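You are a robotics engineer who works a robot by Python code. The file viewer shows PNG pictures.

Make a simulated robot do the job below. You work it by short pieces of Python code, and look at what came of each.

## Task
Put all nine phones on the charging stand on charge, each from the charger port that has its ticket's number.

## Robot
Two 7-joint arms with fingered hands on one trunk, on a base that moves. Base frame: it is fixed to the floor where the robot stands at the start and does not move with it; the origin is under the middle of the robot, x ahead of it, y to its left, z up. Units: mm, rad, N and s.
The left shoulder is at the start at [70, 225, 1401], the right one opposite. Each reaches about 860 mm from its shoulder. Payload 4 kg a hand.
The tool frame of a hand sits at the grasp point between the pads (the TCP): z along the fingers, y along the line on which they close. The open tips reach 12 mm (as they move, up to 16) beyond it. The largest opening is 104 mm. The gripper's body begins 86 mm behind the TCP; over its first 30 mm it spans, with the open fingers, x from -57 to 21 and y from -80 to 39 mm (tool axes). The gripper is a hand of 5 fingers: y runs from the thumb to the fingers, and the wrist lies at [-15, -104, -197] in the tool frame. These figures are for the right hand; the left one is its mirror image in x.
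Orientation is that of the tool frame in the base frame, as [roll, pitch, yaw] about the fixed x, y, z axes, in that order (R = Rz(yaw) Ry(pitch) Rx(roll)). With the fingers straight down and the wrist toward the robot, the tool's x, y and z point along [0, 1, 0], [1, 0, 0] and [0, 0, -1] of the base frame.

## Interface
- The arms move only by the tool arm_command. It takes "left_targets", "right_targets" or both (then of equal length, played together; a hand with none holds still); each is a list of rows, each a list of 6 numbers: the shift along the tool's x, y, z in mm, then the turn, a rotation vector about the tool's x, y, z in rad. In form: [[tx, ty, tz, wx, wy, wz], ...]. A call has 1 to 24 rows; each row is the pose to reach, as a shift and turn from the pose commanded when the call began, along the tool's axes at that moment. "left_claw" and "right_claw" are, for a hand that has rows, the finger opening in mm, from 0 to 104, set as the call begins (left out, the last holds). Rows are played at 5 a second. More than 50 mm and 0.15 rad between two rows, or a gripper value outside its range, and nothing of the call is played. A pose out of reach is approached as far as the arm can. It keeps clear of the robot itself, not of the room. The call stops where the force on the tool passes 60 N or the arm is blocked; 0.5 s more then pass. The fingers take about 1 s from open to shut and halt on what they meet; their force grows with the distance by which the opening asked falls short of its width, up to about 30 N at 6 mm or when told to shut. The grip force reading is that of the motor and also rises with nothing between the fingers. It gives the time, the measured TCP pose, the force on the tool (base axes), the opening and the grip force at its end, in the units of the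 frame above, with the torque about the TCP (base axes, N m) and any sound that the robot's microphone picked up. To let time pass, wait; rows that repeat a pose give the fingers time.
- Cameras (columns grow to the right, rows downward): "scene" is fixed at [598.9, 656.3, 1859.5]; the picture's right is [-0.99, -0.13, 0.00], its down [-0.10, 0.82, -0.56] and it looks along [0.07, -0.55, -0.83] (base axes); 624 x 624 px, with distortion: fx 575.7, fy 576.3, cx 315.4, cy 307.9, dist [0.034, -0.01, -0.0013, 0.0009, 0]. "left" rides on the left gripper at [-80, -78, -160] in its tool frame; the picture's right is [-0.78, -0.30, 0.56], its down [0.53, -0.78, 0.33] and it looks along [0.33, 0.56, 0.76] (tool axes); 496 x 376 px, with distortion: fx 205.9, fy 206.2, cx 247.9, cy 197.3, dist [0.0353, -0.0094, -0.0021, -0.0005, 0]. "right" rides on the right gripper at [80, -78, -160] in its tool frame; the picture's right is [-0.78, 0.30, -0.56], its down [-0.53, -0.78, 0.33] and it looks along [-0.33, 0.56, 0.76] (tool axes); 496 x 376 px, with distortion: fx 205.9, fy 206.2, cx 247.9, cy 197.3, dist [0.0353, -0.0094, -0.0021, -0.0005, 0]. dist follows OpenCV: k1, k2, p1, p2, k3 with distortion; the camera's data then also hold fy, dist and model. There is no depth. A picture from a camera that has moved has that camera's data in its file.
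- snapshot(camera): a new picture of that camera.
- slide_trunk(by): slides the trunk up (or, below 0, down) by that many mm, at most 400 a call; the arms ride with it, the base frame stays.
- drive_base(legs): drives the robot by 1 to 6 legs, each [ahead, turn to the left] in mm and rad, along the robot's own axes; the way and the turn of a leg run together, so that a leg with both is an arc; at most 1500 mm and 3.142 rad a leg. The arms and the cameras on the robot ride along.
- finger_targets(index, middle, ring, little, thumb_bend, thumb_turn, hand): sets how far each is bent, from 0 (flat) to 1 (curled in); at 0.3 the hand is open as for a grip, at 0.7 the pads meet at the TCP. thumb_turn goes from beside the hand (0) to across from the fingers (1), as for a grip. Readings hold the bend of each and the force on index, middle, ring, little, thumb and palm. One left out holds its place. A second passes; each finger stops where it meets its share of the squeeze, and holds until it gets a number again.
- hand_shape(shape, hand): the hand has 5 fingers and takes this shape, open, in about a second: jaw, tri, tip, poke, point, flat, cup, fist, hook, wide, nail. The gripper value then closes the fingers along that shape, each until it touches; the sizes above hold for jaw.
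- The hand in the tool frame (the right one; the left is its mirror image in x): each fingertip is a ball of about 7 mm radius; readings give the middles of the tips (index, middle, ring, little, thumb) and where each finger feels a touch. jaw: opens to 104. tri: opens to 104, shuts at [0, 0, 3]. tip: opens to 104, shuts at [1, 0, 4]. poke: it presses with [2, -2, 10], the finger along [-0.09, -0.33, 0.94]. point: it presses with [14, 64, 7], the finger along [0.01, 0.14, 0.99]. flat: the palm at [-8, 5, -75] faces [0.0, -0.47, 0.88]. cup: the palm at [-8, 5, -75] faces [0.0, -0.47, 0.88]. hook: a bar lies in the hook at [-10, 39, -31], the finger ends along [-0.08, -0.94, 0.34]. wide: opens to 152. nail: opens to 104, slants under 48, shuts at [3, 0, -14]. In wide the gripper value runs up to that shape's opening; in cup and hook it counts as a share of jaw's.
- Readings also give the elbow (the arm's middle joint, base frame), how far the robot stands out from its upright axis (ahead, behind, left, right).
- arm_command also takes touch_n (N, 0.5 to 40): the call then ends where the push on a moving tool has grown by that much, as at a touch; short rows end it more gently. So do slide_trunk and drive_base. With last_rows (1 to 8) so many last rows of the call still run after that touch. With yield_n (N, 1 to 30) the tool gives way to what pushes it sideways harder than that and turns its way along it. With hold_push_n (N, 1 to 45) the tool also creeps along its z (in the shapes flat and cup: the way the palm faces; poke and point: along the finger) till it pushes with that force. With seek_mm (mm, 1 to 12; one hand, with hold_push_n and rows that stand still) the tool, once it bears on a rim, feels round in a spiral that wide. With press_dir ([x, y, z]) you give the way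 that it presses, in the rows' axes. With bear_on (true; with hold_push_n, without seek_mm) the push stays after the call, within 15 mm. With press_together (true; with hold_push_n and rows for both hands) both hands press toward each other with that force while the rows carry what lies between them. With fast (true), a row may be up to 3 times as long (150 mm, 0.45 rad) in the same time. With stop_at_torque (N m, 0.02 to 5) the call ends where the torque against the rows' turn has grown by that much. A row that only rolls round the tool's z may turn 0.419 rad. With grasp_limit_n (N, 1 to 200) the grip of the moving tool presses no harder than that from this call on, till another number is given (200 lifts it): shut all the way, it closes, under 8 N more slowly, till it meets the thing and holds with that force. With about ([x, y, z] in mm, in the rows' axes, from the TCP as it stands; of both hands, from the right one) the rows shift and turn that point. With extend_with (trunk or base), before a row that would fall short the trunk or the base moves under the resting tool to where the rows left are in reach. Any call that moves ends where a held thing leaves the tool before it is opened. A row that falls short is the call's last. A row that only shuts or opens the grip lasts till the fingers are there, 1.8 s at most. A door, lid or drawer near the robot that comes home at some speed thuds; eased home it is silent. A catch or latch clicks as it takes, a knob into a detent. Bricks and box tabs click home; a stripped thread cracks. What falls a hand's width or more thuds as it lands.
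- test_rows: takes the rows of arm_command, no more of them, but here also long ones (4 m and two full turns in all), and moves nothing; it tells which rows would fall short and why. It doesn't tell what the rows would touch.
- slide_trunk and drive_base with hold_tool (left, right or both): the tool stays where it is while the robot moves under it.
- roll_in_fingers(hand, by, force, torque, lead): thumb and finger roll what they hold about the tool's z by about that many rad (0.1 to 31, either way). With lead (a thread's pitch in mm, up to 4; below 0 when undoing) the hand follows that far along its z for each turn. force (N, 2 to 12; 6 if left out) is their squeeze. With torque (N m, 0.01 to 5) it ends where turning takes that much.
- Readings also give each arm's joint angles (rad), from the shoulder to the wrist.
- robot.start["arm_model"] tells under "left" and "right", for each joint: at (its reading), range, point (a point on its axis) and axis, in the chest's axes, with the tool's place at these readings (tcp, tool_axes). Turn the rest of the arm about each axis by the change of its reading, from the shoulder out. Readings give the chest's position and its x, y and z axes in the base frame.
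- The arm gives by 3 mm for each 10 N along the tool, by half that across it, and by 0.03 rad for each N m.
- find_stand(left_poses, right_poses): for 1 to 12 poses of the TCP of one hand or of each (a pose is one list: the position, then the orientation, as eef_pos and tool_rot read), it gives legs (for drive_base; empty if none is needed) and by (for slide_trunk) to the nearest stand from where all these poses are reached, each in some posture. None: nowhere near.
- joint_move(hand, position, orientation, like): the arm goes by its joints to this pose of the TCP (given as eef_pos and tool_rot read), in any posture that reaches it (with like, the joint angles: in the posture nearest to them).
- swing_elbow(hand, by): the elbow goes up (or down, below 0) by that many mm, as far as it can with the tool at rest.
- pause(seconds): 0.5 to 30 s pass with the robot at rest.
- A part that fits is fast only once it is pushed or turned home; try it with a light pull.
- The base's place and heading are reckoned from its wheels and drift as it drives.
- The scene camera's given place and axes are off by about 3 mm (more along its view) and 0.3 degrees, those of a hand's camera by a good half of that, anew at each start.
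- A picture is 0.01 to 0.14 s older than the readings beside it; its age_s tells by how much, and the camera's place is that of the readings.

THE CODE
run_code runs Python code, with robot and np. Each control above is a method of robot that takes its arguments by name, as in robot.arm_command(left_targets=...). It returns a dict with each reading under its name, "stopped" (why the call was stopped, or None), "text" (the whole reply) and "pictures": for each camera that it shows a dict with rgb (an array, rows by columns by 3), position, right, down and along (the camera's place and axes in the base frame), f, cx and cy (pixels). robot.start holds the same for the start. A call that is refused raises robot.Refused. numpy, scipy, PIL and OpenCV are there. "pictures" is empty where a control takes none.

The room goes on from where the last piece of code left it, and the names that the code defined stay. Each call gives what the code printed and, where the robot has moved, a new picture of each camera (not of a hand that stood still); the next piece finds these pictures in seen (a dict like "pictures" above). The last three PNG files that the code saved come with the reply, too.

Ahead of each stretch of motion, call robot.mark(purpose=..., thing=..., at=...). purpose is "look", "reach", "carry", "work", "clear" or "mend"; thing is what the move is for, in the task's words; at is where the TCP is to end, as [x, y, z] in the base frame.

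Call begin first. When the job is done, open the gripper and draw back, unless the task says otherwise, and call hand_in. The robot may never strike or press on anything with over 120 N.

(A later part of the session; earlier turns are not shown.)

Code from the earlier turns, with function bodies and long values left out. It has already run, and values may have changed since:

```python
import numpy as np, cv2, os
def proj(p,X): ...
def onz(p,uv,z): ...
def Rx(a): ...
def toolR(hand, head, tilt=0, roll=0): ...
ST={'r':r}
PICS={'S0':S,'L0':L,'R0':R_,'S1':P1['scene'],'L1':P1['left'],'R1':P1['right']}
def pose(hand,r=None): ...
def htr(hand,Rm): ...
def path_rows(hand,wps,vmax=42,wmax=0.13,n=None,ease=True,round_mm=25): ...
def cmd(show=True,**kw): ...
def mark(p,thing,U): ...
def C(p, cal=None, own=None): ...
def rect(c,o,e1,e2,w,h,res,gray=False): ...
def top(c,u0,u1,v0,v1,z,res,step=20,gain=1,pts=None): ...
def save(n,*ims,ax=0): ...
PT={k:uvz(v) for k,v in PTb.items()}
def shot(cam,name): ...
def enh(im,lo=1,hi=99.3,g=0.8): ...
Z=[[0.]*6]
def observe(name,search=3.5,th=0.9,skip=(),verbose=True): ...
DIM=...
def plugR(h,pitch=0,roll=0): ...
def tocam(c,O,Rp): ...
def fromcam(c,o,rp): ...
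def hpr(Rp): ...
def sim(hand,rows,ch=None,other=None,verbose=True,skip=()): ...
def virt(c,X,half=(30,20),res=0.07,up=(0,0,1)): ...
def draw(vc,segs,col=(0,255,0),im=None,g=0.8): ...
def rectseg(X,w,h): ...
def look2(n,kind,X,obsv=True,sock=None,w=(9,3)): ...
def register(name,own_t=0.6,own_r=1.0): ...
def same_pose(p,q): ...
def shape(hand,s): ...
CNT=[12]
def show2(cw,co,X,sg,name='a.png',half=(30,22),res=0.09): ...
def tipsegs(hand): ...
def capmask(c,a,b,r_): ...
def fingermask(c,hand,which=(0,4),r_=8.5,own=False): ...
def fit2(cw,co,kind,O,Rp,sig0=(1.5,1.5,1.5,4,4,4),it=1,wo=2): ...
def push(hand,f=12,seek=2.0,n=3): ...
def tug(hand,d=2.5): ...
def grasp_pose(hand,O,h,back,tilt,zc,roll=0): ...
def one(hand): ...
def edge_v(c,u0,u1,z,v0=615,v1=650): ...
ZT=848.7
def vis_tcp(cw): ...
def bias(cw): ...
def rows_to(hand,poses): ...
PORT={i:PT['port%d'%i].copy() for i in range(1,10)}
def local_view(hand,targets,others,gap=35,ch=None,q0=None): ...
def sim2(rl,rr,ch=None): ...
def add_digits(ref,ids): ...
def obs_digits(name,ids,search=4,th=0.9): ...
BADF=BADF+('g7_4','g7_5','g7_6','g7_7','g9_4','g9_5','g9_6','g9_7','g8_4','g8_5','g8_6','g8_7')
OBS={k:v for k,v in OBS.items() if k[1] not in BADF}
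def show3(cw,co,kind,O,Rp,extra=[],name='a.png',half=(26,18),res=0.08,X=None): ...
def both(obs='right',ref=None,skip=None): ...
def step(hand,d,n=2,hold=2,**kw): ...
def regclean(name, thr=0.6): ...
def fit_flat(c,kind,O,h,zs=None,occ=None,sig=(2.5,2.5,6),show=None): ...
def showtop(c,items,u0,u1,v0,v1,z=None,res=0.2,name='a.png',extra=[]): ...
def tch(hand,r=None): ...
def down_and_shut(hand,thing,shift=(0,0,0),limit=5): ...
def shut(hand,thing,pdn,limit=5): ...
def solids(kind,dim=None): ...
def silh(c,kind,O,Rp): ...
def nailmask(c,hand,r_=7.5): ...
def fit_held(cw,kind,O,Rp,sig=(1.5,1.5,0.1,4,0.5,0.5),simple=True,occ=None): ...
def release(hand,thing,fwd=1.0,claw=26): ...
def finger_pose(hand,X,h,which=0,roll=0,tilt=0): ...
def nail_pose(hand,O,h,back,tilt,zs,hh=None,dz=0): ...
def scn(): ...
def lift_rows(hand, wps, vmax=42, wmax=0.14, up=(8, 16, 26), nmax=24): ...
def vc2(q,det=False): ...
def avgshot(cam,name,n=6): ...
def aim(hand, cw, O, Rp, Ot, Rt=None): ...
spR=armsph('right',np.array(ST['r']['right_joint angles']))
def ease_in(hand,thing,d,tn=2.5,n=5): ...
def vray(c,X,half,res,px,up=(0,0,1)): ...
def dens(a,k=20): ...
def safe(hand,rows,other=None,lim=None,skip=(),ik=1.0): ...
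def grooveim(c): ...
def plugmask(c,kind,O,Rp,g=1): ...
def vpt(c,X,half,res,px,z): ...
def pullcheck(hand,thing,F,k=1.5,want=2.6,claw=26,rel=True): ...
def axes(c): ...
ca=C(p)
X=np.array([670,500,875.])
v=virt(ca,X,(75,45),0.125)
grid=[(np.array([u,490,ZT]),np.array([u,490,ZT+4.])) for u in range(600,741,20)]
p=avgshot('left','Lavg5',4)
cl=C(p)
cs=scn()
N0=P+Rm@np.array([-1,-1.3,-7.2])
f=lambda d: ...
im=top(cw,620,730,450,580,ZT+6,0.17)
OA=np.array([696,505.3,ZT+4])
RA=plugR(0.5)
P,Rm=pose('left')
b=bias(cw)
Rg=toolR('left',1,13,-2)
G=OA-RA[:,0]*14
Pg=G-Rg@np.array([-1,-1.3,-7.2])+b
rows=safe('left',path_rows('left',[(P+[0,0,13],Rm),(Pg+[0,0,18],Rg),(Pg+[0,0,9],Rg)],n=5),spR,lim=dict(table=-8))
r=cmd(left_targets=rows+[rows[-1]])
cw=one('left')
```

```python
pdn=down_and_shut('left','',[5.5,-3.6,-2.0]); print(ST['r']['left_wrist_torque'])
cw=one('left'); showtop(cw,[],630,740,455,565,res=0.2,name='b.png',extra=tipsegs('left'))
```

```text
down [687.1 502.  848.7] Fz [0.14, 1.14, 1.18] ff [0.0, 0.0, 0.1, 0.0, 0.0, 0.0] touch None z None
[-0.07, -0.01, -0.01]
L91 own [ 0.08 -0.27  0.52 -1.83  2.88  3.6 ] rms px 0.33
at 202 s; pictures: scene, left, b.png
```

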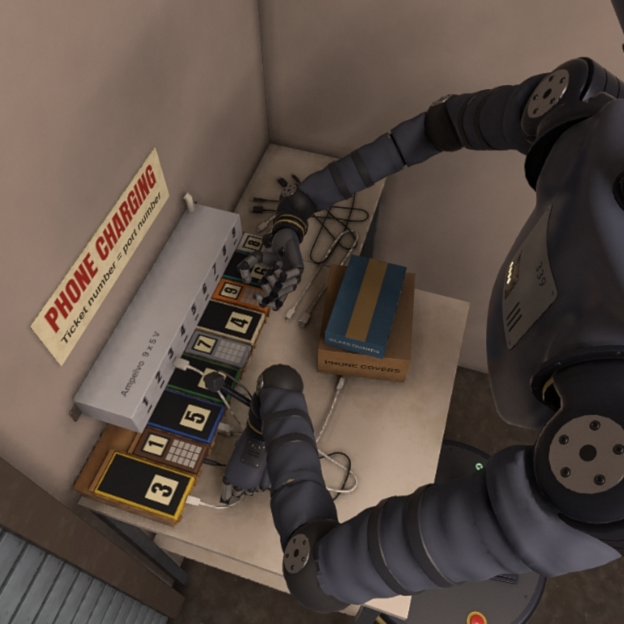

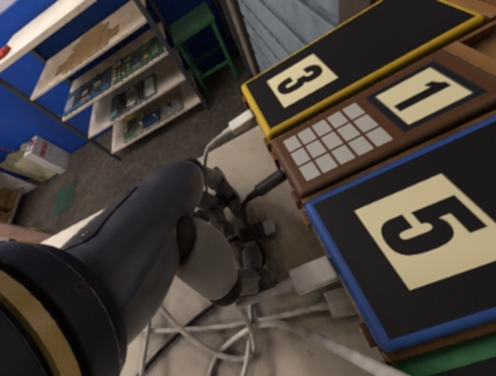

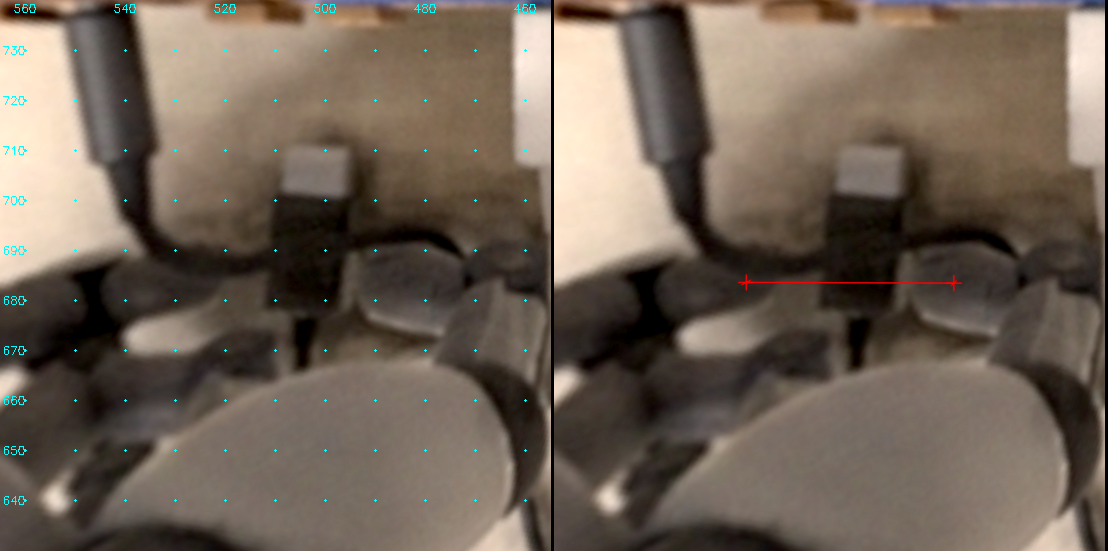

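```python
P,Rm=pose('left')
rows=rows_to('left',[(P+[0.3,0.3,-1.5],Rm),(P+[0.5,0.6,-3],Rm)]); rows+=[rows[-1]]*4
r=cmd(left_targets=rows,hold_push_n=4.5,press_dir=pdn); print(r.get('left_mean force'),r['left_wrist_torque'],tch('left'))
cw=one('left'); showtop(cw,[],630,740,455,565,res=0.2,name='b.png',extra=tipsegs('left'))
```

```text
t 203.2 stopped None
  left P [687.  502.5 843.6] h/t/r [ 0.9 12.8 -1.7] F [-1.   1.2  3.4] w 26.7 g 0.0 tips [-2.1, 20.0, -14.0] [-2.6, -20.7, -15.8] ff [0.0, 0.0, 0.1, 0.1, 0.1, 0.0] elb [ 483.  646. 1164.] q [ 0.75  0.25 -1.58  1.3   0.38 -1.68  2.8 ]
  >> left joints allow a turn about the tool's z of: [2.618, -1.222]
[-0.13, 1.26, 2.57] [-0.1, 0.01, 0.04] None
L92 own [-0.11 -0.78  0.88 -2.26  7.59  0.4 ] rms px 0.29
at 203 s; pictures: scene, left, b.png
```

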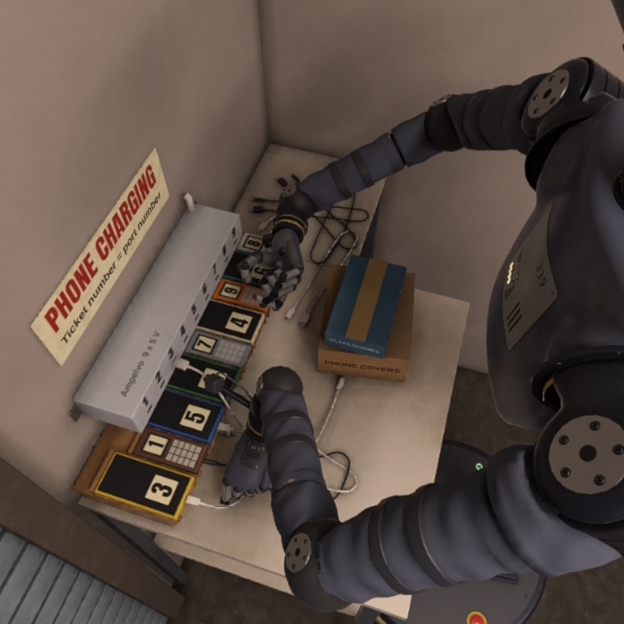

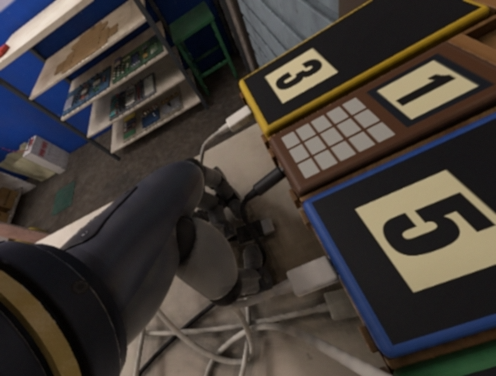

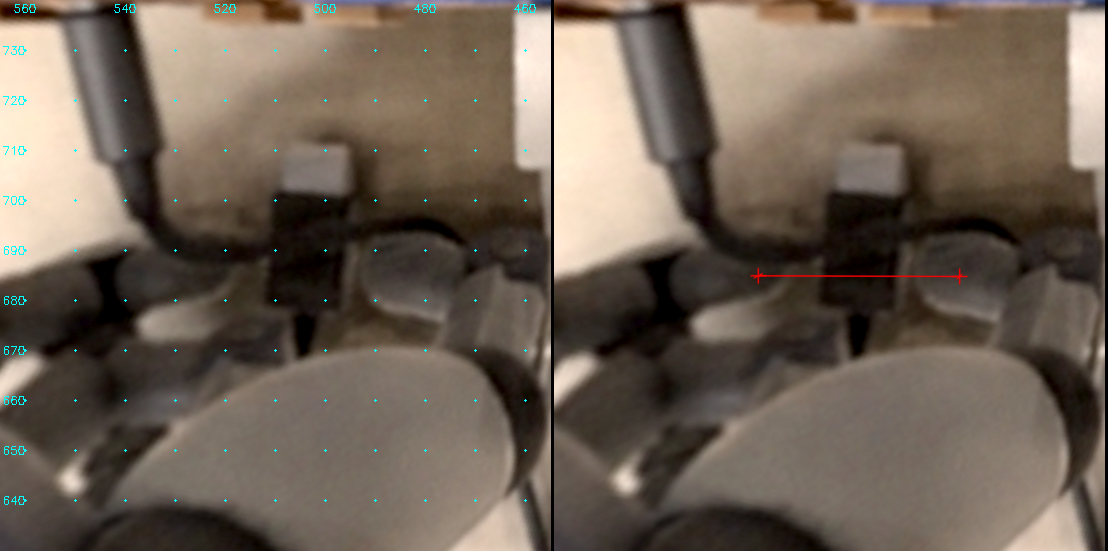

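```python
mark('work','grip black cable, USB-A plug for port 1',pose('left')[0])
r=cmd(left_targets=Z*5,left_claw=0.,grasp_limit_n=6,hold_push_n=3.5,press_dir=pdn); print(tch('left'))
cw=one('left'); cw=regclean(cw['name'])
occ=capmask(cw,np.array([700,511,903.]),np.array([695,480,853.]),2.5)
O,Rp=fit_held(cw,'A',np.array([701.5,502.7,ZT+4.2]),plugR(-2),sig=(2,2,0.1,5,0.5,0.5),occ=occ)
vl=virt(cw,O-Rp[:,0]*8,(30,22),0.1,up=(0,1,0)); vl2=dict(vl); vl2['rgb']=np.clip((vl['rgb']/255.)**0.6*400-20,0,255).astype(np.uint8)
save('a.png',draw(vl2,[]),draw(vl2,silh(cw,'A',O,Rp)),ax=1); Pv,Rv=vis_tcp(cw); print(Rv.T@(O-Pv))
```

```text
t 205.5 stopped None
  left P [687.9 501.  844.2] h/t/r [ 0.8 12.8 -1.5] F [-0.8  0.8  3.6] w 11.3 g 5.9 tips [-4.2, 12.9, -12.3] [-2.4, -13.7, -15.1] ff [7.9, 0.0, 0.1, 0.0, 6.4, 0.1] elb [ 484.  640. 1165.] q [ 0.75  0.25 -1.58  1.3   0.38 -1.68  2.8 ]
  >> left joints allow a turn about the tool's z of: [2.618, -1.222]
{0: [-0.2, 8.7, -9.9], 4: [-3.8, -9.5, -14.3]}
L93 own [-1.07 -0.6   0.93 -1.16  6.54  1.12] rms px 0.29
L93 own [-1.07 -0.62  0.96 -1.11  6.82  1.1 ] rms px 0.26
 fit [702.32 502.55 852.79  -4.6   -0.48  -0.63] sd [0.08 0.1  0.11 0.57 0.52 0.57] rms 2.9
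[-16.8   -0.88  -5.82]
at 206 s; pictures: scene, left, a.png
```

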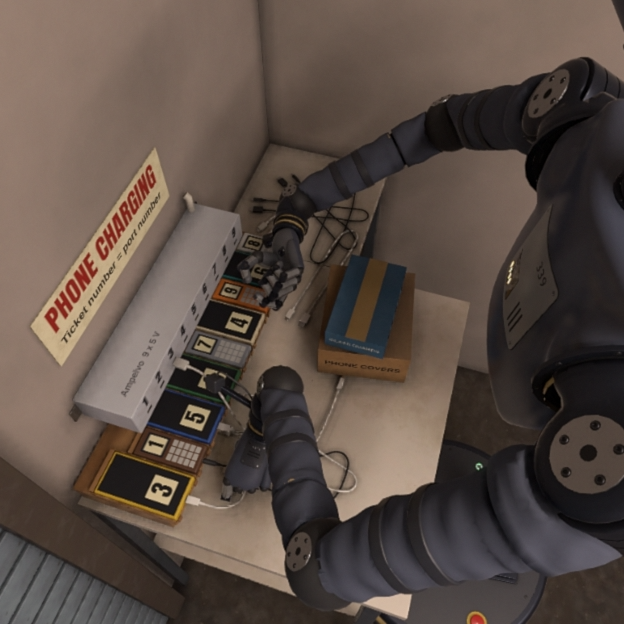

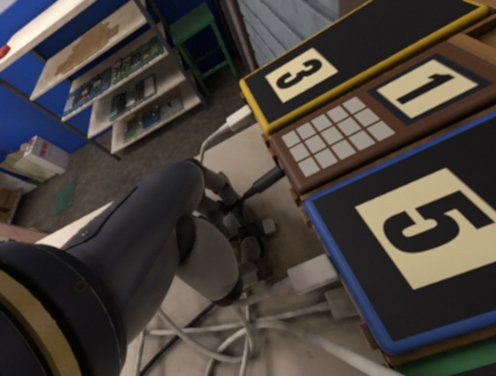

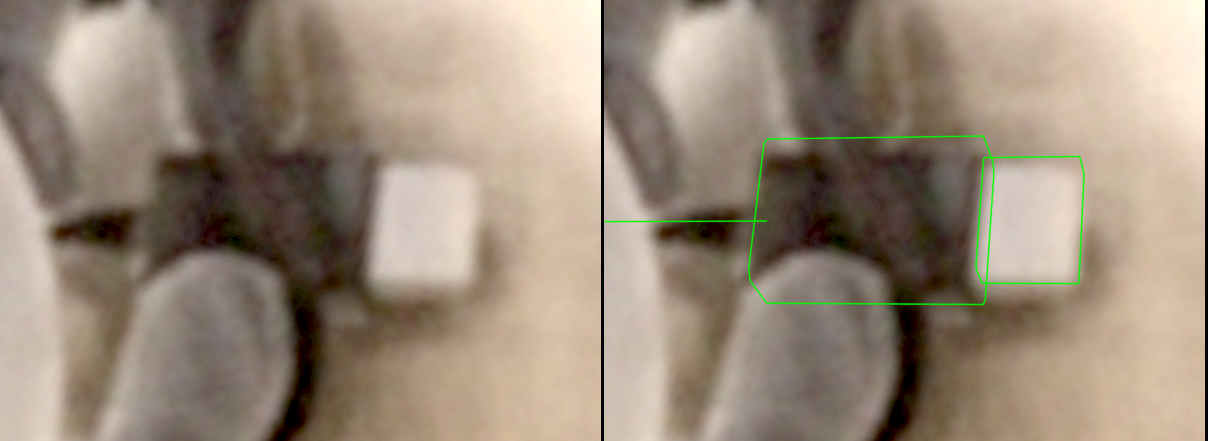

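```python
p=avgshot('left','Lavg6',6); p['own']=PICS[cw['name']]['own']; cl=C(p); cl['cam']='left'
for r0 in (0,20,35):
    O_,R_=fit_held(cl,'A',np.array([702,502,ZT+4.2+r0*0.11]),plugR(-4,0,r0),sig=(2,2,0.3,5,2,0.3))
vl=virt(cl,O-Rp[:,0]*8,(24,18),0.08,up=(0,1,0)); vl2=dict(vl); vl2['rgb']=np.clip((vl['rgb']/255.)**0.6*430-20,0,255).astype(np.uint8)
c0=C(PICS['L92']); v0=virt(c0,O-Rp[:,0]*8,(24,18),0.08,up=(0,1,0)); v0['rgb']=np.clip((v0['rgb']/255.)**0.6*430-20,0,255).astype(np.uint8)
p=avgshot('right','Ravg2',6); p['own']=PICS['R50']['own']; ca=C(p); vr=virt(ca,O-Rp[:,0]*8,(36,27),0.12)
save('a.png',np.concatenate([draw(v0,[]),draw(vl2,[])],1),np.concatenate([draw(vr,silh(ca,'A',O,Rp)),draw(vl2,silh(cl,'A',O_,R_))],1))
```

```text
fit [701.6  504.16 848.19  -3.73  -1.18  -0.27] sd [0.17 0.42 1.01 0.62 1.3  0.32] rms 3.0
 fit [702.   502.74 851.55  -2.44  -7.1   20.35] sd [0.14 0.35 0.82 0.8  1.72 0.33] rms 3.0
 fit [702.09 501.68 855.78   2.07 -16.86  35.08] sd [0.1  0.18 0.4  0.67 1.16 0.3 ] rms 3.1
at 206 s; pictures: a.png
```

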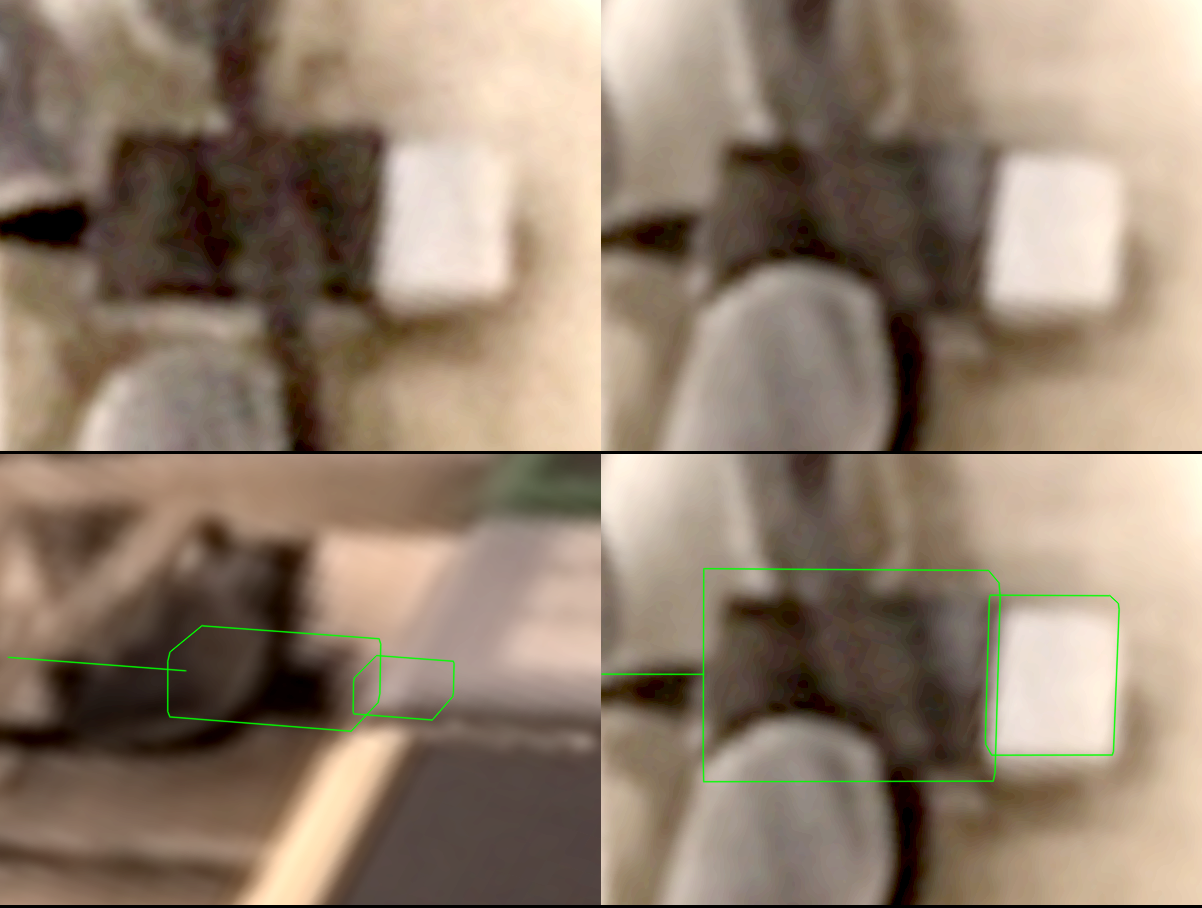

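```python
DIM['K']={'body':(22.3,14.4,7.4),'metal':(9.8,12,4.4)}
O,Rp=fit_held(cl,'K',np.array([702,502.3,ZT+3.9]),plugR(-3,0,0),sig=(2,2,0.05,5,0.2,0.2),occ=occ)
P,Rm=pose('left'); Ot=PORT[1]+[-24,0,0]; INH=tocam(cw,O,Rp)
Pt,Rt=aim('left',cw,O,Rp,Ot); print(Pt,htr('left',Rt))
wps=[(P+[-20,5,18],Rm),(P+[-38,10,36],Rm),(P+[-36,10,85],Rm),(np.array([715,497,975.]),Rt),(Pt+[-22,0,0],Rt),(Pt,Rt)]
rows=safe('left',lift_rows('left',wps,vmax=32,up=(5,10)),spR)
mark('carry','black cable, USB-A plug to port 1',Pt)
r=cmd(left_targets=rows+[rows[-1]],grasp_limit_n=18); print(tch('left'))
def portpic(hand):
    CNT[0]+=1; n=hand[0].upper()+str(CNT[0]); p=shot(hand,n); observe(n,skip=BADF,verbose=False)
    return n
cw,co=both('right',ref='R50'); Op,Rpp=fromcam(cw,*INH); print(Op,hpr(Rpp))
show3(cw,co,'K',Op,Rpp,extra=rectseg(PORT[1],13,5.5),name='a.png',half=(36,24),res=0.12)
print([f for (k,f) in OBS if k==cw['name']])
```

```text
fit [702.28 502.44 852.56  -4.34  -0.14  -0.14] sd [0.07 0.08 0.05 0.5  0.21 0.21] rms 3.5
[788.32 480.12 985.88] [ 5.13 12.99 -1.36]
left 12 rows; q [ 1.01  0.14 -1.42  1.22  0.53 -1.88  2.64] {'table': (5.2, 0), 'stand': (34.9, 0), 'charger': (23.9, 11), 'ikerr': (-0.3, 2)}
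t 208.4 stopped None
  left P [787.4 481.6 984.9] h/t/r [ 5.2 12.9 -1.4] F [-0.5 -0.3  0.1] w 8.9 g 11.9 tips [-3.0, 11.5, -13.4] [-2.4, -13.7, -15.1] ff [11.9, 0.0, 0.0, 0.1, 11.9, 0.0] elb [ 546.  617. 1226.] q [ 1.    0.14 -1.42  1.22  0.53 -1.88  2.64]
  >> left joints allow a turn about the tool's z of: [6.283, -0.698]
{0: [-0.4, 7.0, -8.9], 4: [-1.0, -9.2, -10.3]}
L94 own [ 0.62  0.12  0.26 -0.47  0.49 -0.09] rms px 0.15
[802.89 483.21 993.39] [ 0.23 -0.42  0.21]
['g3_1', 'g5_0', 'g5_2', 'g5_3']
at 208 s; pictures: scene, left, a.png
```

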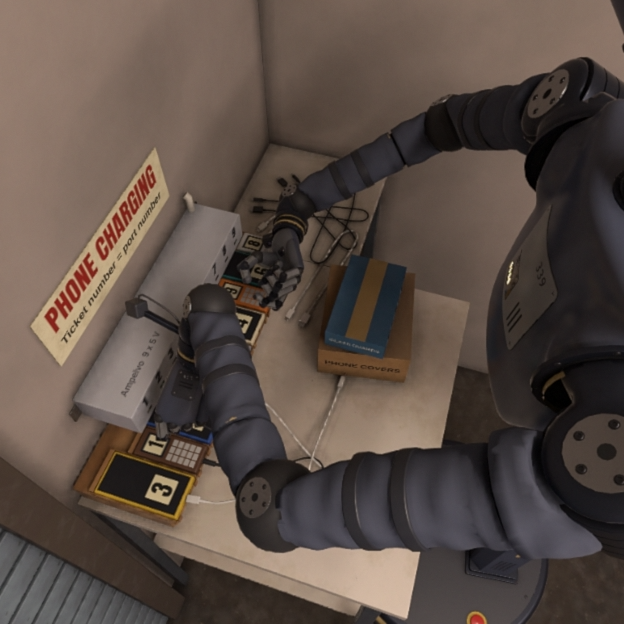

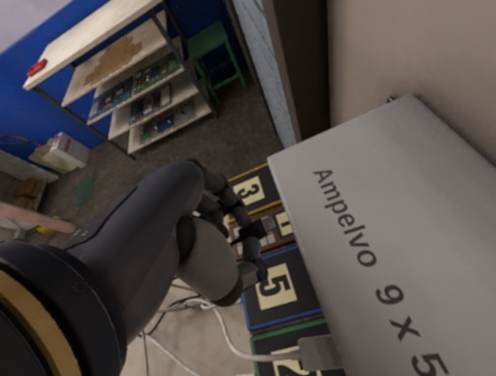

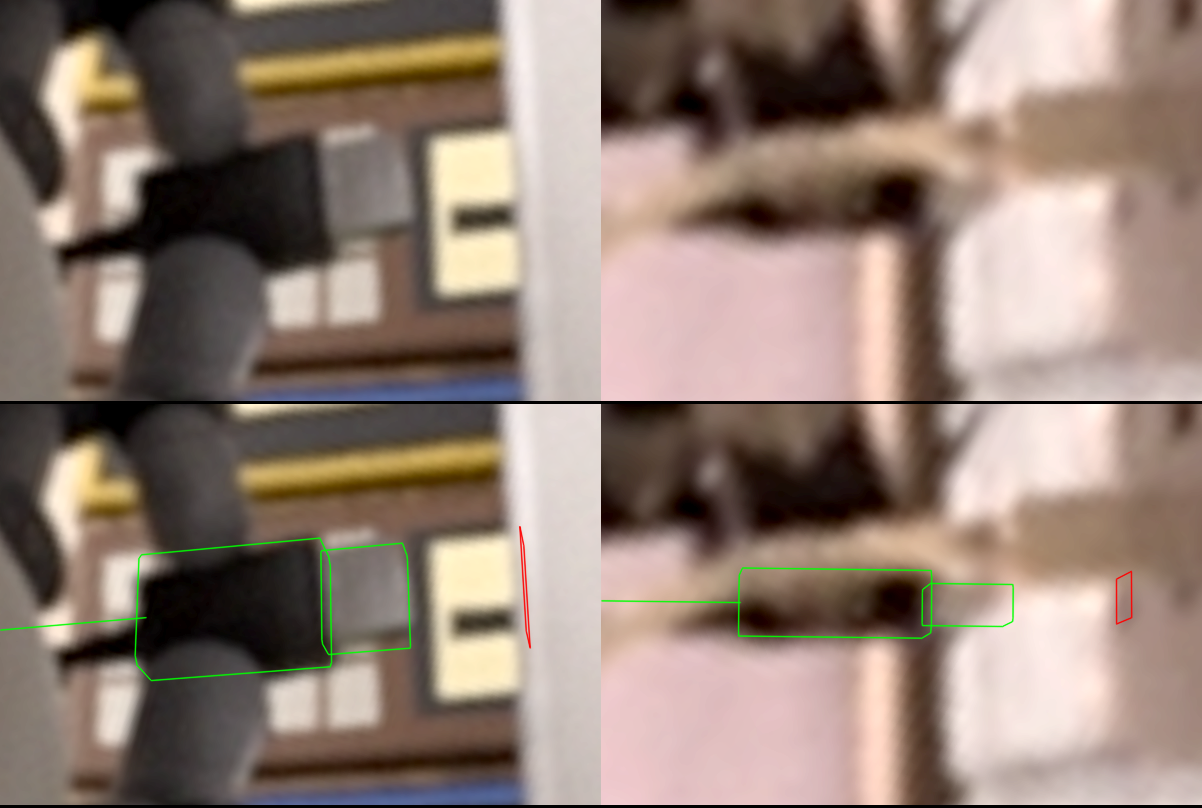

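```python
p=avgshot('left','Lavg7',4); p['own']=PICS[cw['name']]['own']; cl=C(p)
Xc=Op-Rpp[:,0]*3
pts={'bfl':(318,138),'bfr':(330,257),'brl':(143,176),'mtl':(402,133),'mtr':(411,224),'cab':(62,256),'sr':(140,228)}
for k,px in pts.items(): print(k,vpt(cw,Xc,(36,24),0.12,px,{'bfl':997.8,'brl':996.8,'mtl':996.8,'mtr':992.5,'bfr':990.4}.get(k,993)).round(1))
O,Rp=fit_held(cl,'K',np.array([803,483,994.1]),plugR(7,3,0),sig=(1,1,0.1,3,0.3,0.3))
p=avgshot('right','Ravg2',6); p['own']=PICS['R50']['own']; ca=C(p)
show3(cl,ca,'K',O,Rp,extra=rectseg(PORT[1],13,5.5)+silh(ca,'A',PORT[3],plugR(0)),name='a.png',half=(36,24),res=0.12)
```

```text
bfl [803.  489.1 997.8]
bfr [802.9 476.8 990.4]
brl [781.1 486.7 996.8]
mtl [812.9 489.2 996.8]
mtr [813.1 479.3 992.5]
cab [769.8 478.6 993. ]
sr [779.7 481.5 993. ]
 fit [803.14 483.96 994.31   9.02   1.29   0.04] sd [0.06 0.08 0.12 0.24 0.37 0.3 ] rms 9.6
at 208 s; pictures: a.png
```

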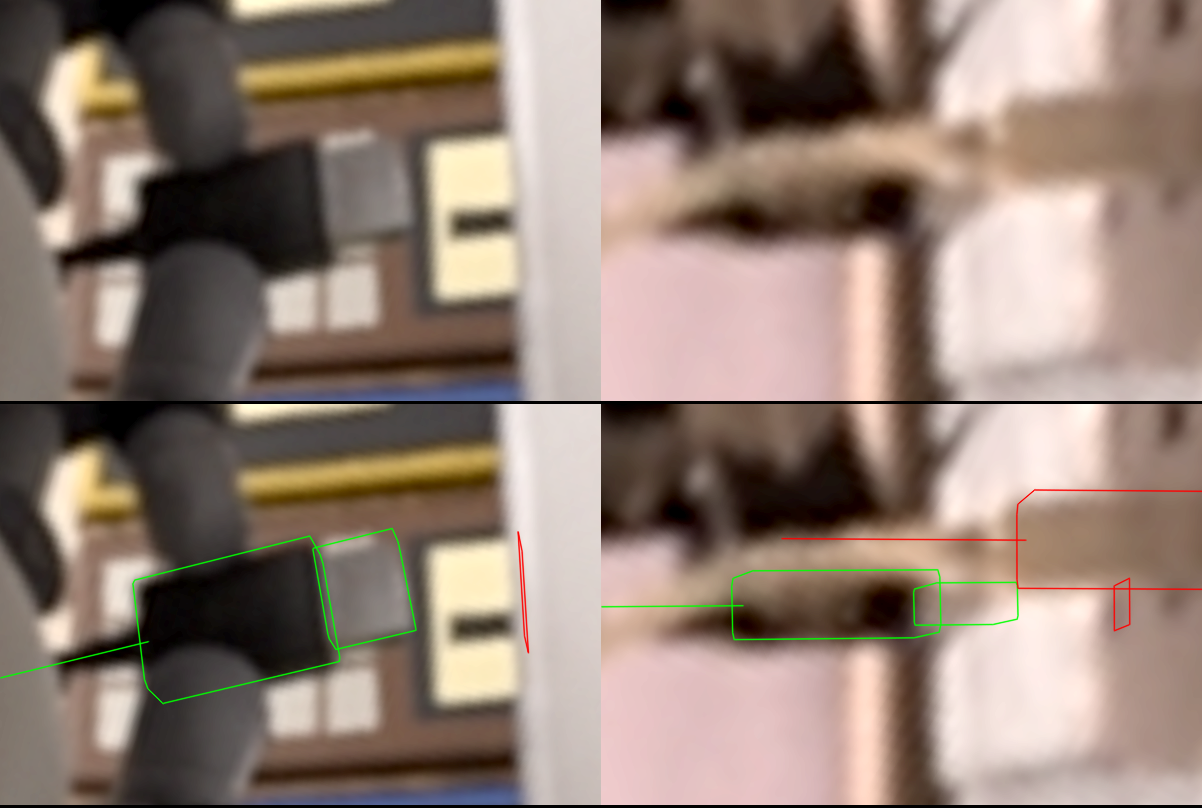

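```python
def edgeang(c,O,Rp,a,b,nrm,sign,span=2.0,k=9):
    # sub-pixel offsets of an edge (plug coordinates a..b), along nrm
    out=[]; g=cv2.cvtColor(c['rgb'],cv2.COLOR_RGB2GRAY).astype(np.float32)
    from scipy.ndimage import map_coordinates
    ts=np.linspace(0,1,k); s=np.linspace(-span,span,81)
    for t in ts:
        X=O+(np.array(a)*(1-t)+np.array(b)*t+s[:,None]*np.array(nrm))@Rp.T; q=proj(c,X)
        pr=map_coordinates(g,[q[:,1],q[:,0]],order=3); d=sign*np.gradient(pr); d=np.maximum(d-0.5*d.max(),0); out.append((d*s).sum()/d.sum())
    L=np.linalg.norm(np.array(b)-a); pf=np.polyfit((ts-.5)*L,out,1); return np.degrees(np.arctan(pf[0])).round(1),pf[1].round(2),np.std(out-np.polyval(pf,(ts-.5)*L)).round(2)
def edges(c,O,Rp):
    print(' junction',edgeang(c,O,Rp,(0,-4,3.),(0,4,3.),(1,0,0),1),' left',edgeang(c,O,Rp,(-21,7.2,3.7),(-1.5,7.2,3.7),(0,1,0),1,k=14),' rear',edgeang(c,O,Rp,(-22.3,3,3.7),(-22.3,6,3.7),(1,0,0),-1),' metal left',edgeang(c,O,Rp,(1.5,6,2.2),(8.5,6,2.2),(0,1,0),1),' tip',edgeang(c,O,Rp,(9.8,-4.5,1),(9.8,4.5,1),(1,0,0),-1),' metal right',edgeang(c,O,Rp,(1.5,-6,-2.2),(8.5,-6,-2.2),(0,1,0),1))
c6=C(PICS['Lavg6']); c7=C(PICS['Lavg7'])
edges(c6,np.array([702.28,502.44,852.56]),plugR(-4.3)); edges(c7,O,plugR(6,3))
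ims=[]
for c,O_,R_ in ((c6,np.array([702.28,502.44,852.56]),plugR(-4.3)),(c7,O,plugR(6,3))):
    im=rect(c,O_+R_@np.array([-7,0,3.]),R_[:,0],-R_[:,1],48,32,0.08); im=np.ascontiguousarray(np.clip((im/255.)**0.55*380-30,0,255).astype(np.uint8))
    for xx in (-22.3,0,9.8): X_=int((xx+7+24)/0.08); cv2.line(im,(X_,0),(X_,70),(255,0,0),1); cv2.line(im,(X_,330),(X_,400),(255,0,0),1)
    for yy in (-7.2,0,7.2): Y_=int((16-yy)/0.08); cv2.line(im,(0,Y_),(50,Y_),(255,0,0),1); cv2.line(im,(550,Y_),(600,Y_),(255,0,0),1)
    ims.append(im)
save('a.png',*ims,ax=1)
```

```text
junction (np.float64(3.7), np.float64(0.29), np.float64(0.03))  left (np.float64(3.8), np.float64(-0.53), np.float64(0.8))  rear (np.float64(0.8), np.float64(-0.34), np.float64(0.05))  metal left (np.float64(-0.4), np.float64(1.23), np.float64(0.12))  tip (np.float64(-1.2), np.float64(-0.24), np.float64(0.16))  metal right (np.float64(0.7), np.float64(0.32), np.float64(0.07))
code159:8: RuntimeWarning: invalid value encountered in scalar divide
  pr=map_coordinates(g,[q[:,1],q[:,0]],order=3); d=sign*np.gradient(pr); d=np.maximum(d-0.5*d.max(),0); out.append((d*s).sum()/d.sum())
 junction (np.float64(1.0), np.float64(0.44), np.float64(0.04))  left (np.float64(1.7), np.float64(-1.37), np.float64(0.18))  rear (np.float64(7.2), np.float64(-0.08), np.float64(0.12))  metal left (np.float64(nan), np.float64(nan), np.float64(nan))  tip (np.float64(0.0), np.float64(0.54), np.float64(0.05))  metal right (np.float64(7.5), np.float64(0.73), np.float64(0.36))
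at 208 s; pictures: a.png
```

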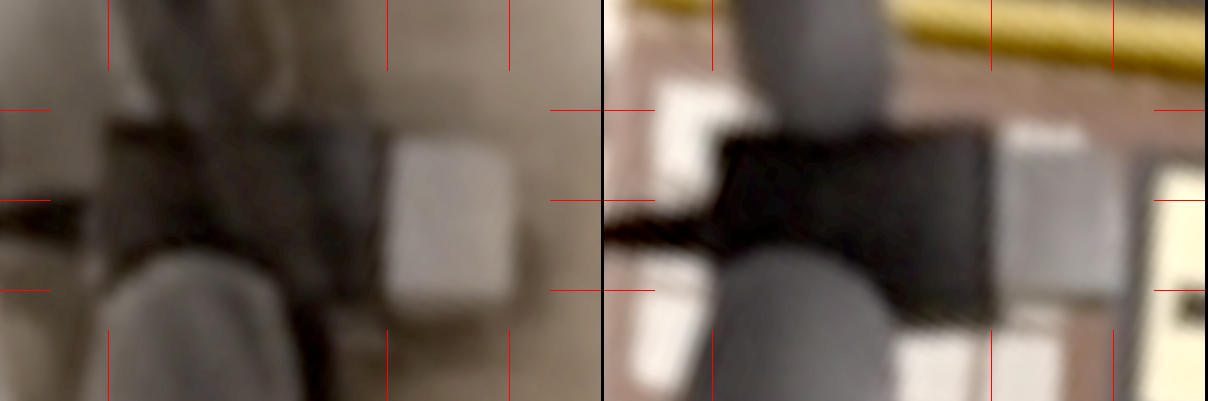

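```python
O=np.array([803.6,483.3,994.4]); Rp=plugR(6.8,2.5,0); INH=tocam(cw,O,Rp); print(PORT[1],PT['port1'])
Pt,Rt=aim('left',cw,O,Rp,PORT[1]+[-14.5,0,0]); print(Pt,htr('left',Rt))
rows=safe('left',path_rows('left',[(Pt,Rt)],n=3),spR); sim('left',path_rows('left',[(Pt+[18,0,0],Rt)],n=1))
mark('carry','black cable, USB-A plug to port 1',Pt); cmd(left_targets=rows+[rows[-1]]); print(tch('left'))
cw,co=both('right',ref='R50'); Op,Rpp=fromcam(cw,*INH); print(Op,hpr(Rpp),[f for (k,f) in OBS if k==cw['name']],bias(cw))
show3(cw,co,'K',Op,Rpp,extra=rectseg(PORT[1],13,5.5),name='a.png',half=(36,24),res=0.12)
```

```text
[826.71 482.64 994.27] [826.71 482.64 994.27]
[795.56 482.83 985.47] [-1.52 10.4  -1.5 ]
left 3 rows; q [ 1.03  0.16 -1.44  1.23  0.54 -1.83  2.52] {'charger': (19.7, 2), 'ikerr': (-0.2, 1)}
left 1 rows; q [ 1.05  0.12 -1.43  1.13  0.55 -1.79  2.48] {'charger': (1.8, 0), 'wall': (42.3, 0), 'ikerr': (-0.1, 0)}
t 209.5 stopped None
  left P [796.8 483.5 985.1] h/t/r [-1.4 10.6 -1.6] F [ 0.7 -0.1 -0.4] w 8.9 g 11.5 tips [-3.0, 11.5, -13.4] [-2.4, -13.7, -15.1] ff [11.9, 0.1, 0.0, 0.1, 11.8, 0.0] elb [ 550.  620. 1231.] q [ 1.02  0.16 -1.43  1.23  0.53 -1.83  2.52]
  >> left joints allow a turn about the tool's z of: [6.283, -1.047]
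{0: [0.1, 7.3, -9.1], 4: [-1.2, -8.5, -9.4]}
L95 own [ 0.4   0.09 -0.15 -0.19  0.19 -0.14] rms px 0.14
[812.73 483.66 995.3 ] [-0.01  0.39  0.06] ['g5_0', 'g5_2', 'g5_3', 'g5_4'] [ 0.15 -1.32 -0.6 ]
at 210 s; pictures: scene, left, a.png
```

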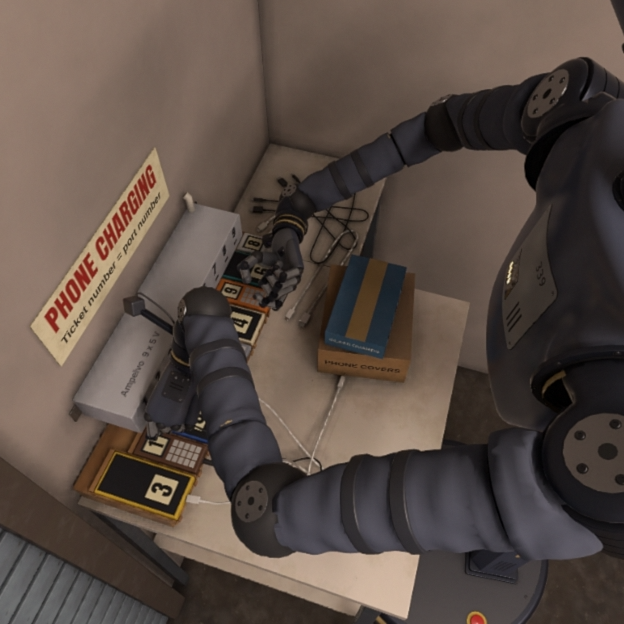

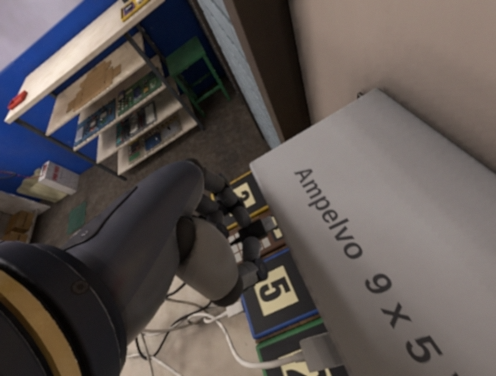

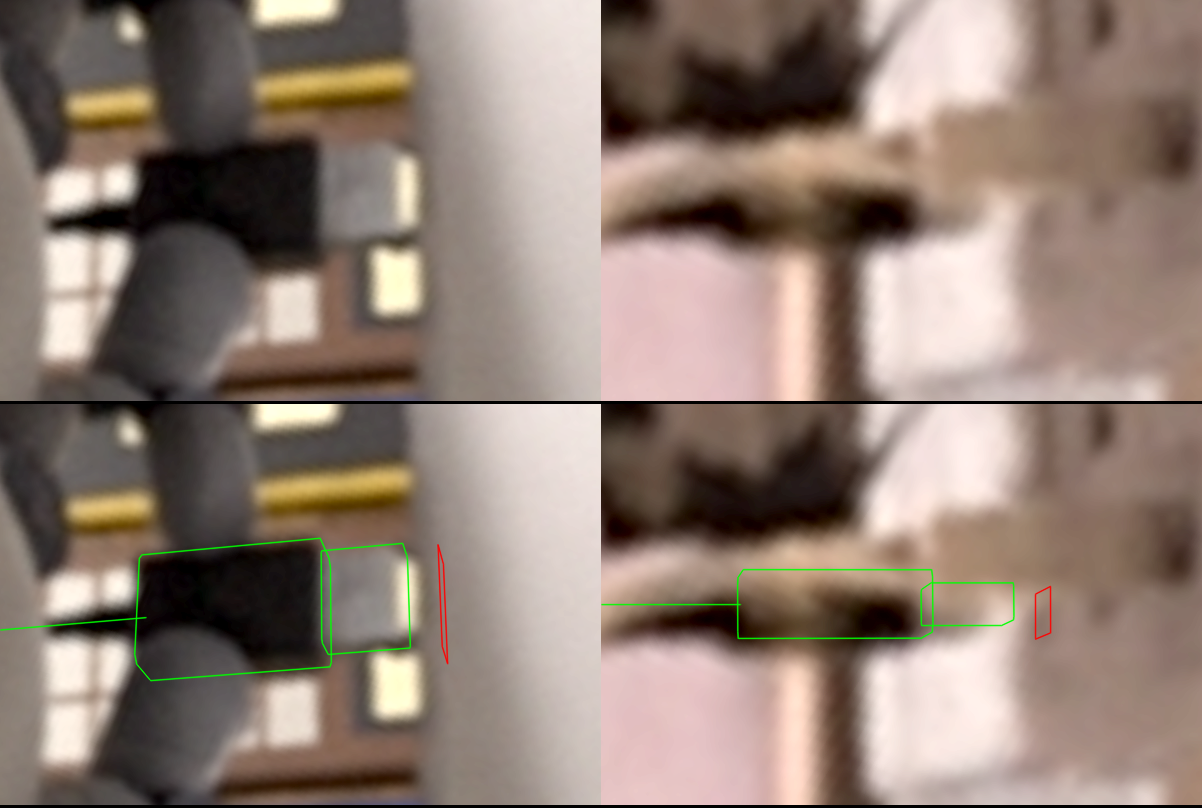

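```python
im=top(cw,770,850,365,415,998.3,0.1,step=10); im=np.ascontiguousarray(enh(im))
f=lambda X:(lambda q:(int((415-q[1])/0.1*16),int((850-q[0])/0.1*16)))(onz(cw,proj(cw,X)[0],998.3))
for a,b_ in silh(cw,'A',PORT[3],plugR(0)): cv2.line(im,f(a),f(b_),(0,255,0),1,cv2.LINE_AA,4)
save('a.png',im)
```

```text
at 210 s; pictures: a.png
```

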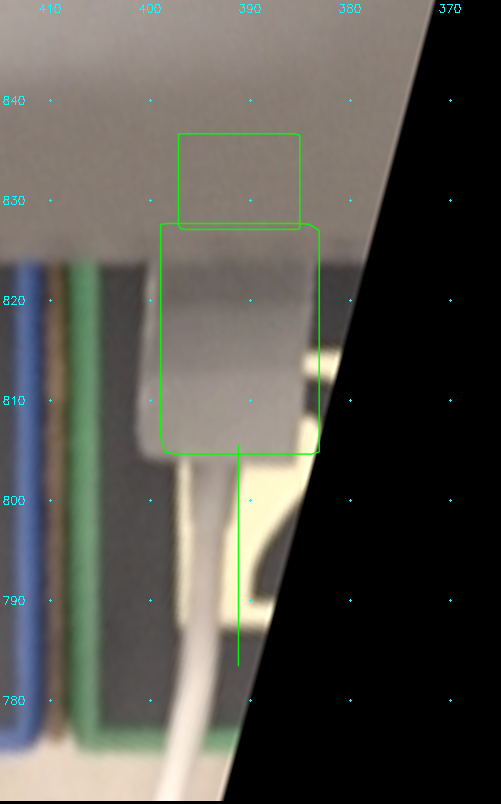

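```python
r=ease_in('left','plug the black cable into port 1',[9.5,-0.9,-0.3],n=5)
cw,co=both('right',ref='R50'); Op,Rpp=fromcam(cw,*INH); print(Op,hpr(Rpp),bias(cw))
show3(cw,co,'K',Op,Rpp,extra=rectseg(PORT[1],13,5.5),name='a.png',half=(36,24),res=0.12)
```

```text
moved [ 7.8 -1.5 -0.6] F [-0.5 -0.1  0.3] w 9.0 stopped in row 6 (left hand): the force on the tool changed by as much as was asked; the commanded pose now lies on the row's line, as far along as the tool got [] {0: [-0.2, 6.9, -9.1], 4: [-1.4, -8.3, -10.4]}
L96 own [ 0.71 -1.16 -1.45  0.63  0.15 -0.11] rms px 0.27
[820.83 482.16 996.15] [0.14 0.37 0.06] [-0.13 -1.25 -2.06]
at 211 s; pictures: scene, left, a.png
```

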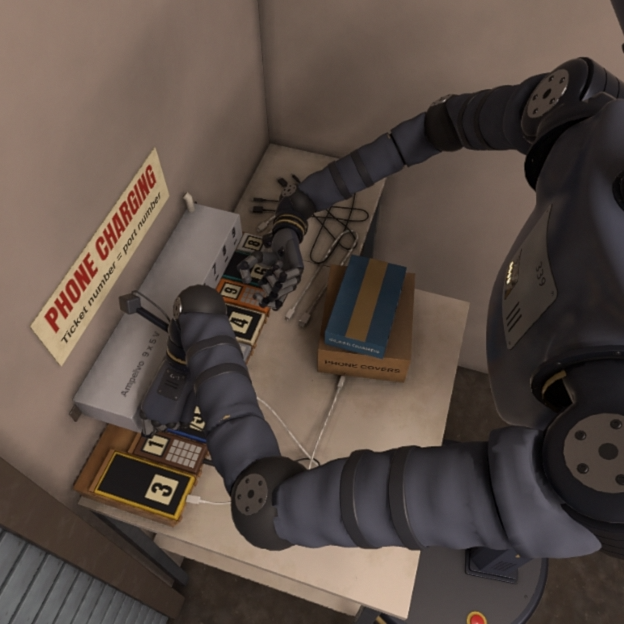

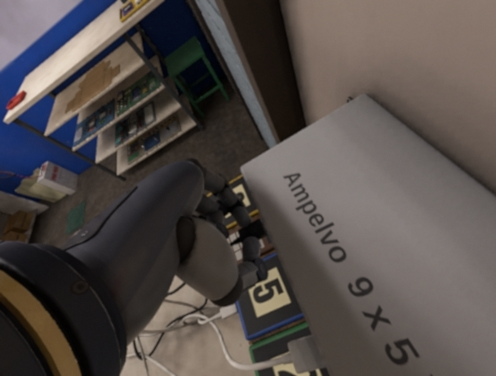

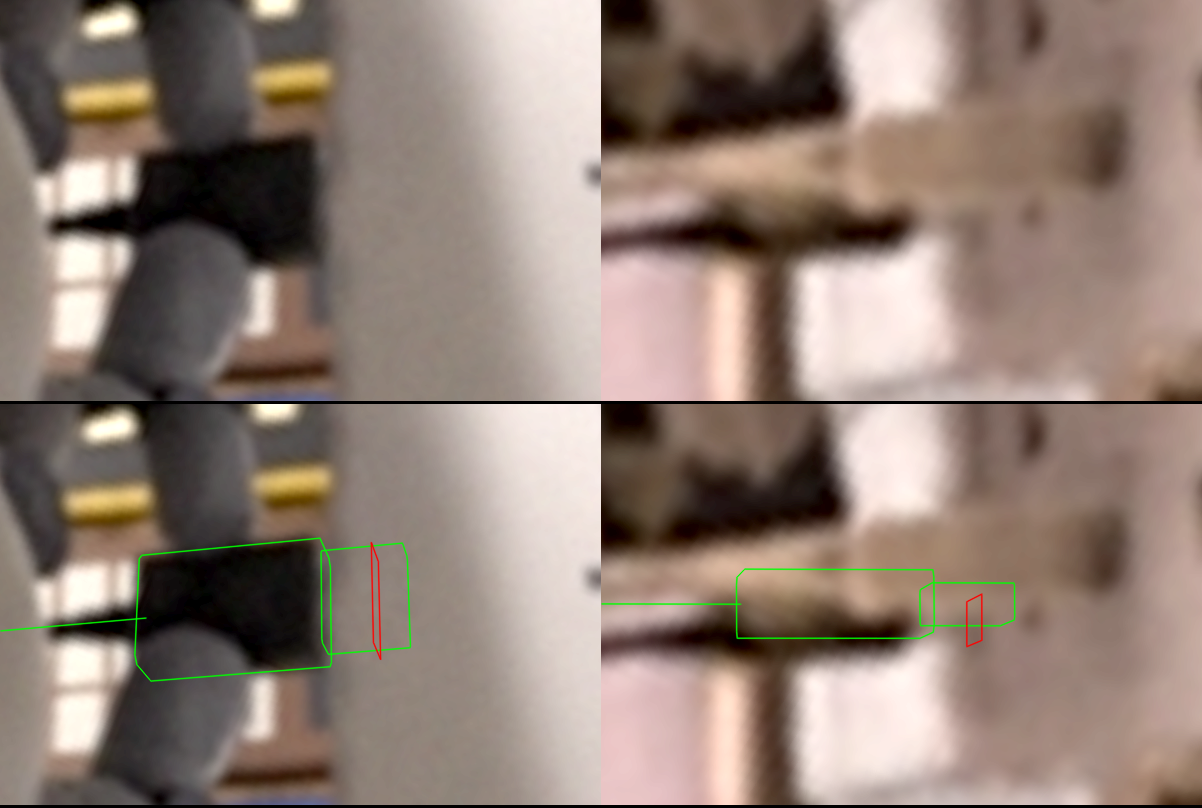

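```python
def press(hand,thing,steps=(7,4,2.5),fmax=13):
    mark('work','press home '+thing,pose(hand)[0]+[7,0,0]); F=np.zeros(3)
    for d in steps:
        r,F,heard=step(hand,[d,float(np.clip(-F[1]*0.4,-1,1))*0,0],n=3 if d>3 else 2,hold=2)
        if heard or F[0]<-fmax or abs(F[1])>3 or abs(F[2])>3 or r['stopped']: break
    return F,heard
F,heard=press('left','black cable in port 1')
cw,co=both('right',ref='R50'); Op,Rpp=fromcam(cw,*INH); print(Op,hpr(Rpp),bias(cw))
show3(cw,co,'K',Op,Rpp,extra=rectseg(PORT[1],13,5.5),name='a.png',half=(36,24),res=0.12)
```

```text
P [805.8 483.8 983.5] F [-7.7  1.3  0.5] w 9.0 ff 16.4 touch [-0.8, 6.9, -8.1] [-0.1, -9.2, -9.6] [] None
 P [810.7 484.1 984.5] F [-9.3  1.5  0.8] w 8.7 ff 16.3 touch [-2.6, 8.1, -8.5] [-0.1, -7.9, -12.0] [] None
 P [812.3 483.2 985.4] F [-12.4   2.3   1.9] w 8.6 ff 16.6 touch [-1.4, 8.2, -8.8] [-1.5, -8.1, -11.1] [] None
L97 own [ 1.01 -1.14  1.36 -0.19  0.34 -1.  ] rms px 1.15
[828.37 483.48 993.98] [0.3  0.25 0.02] [ 0.07 -1.35  0.97]
at 214 s; pictures: scene, left, a.png
```

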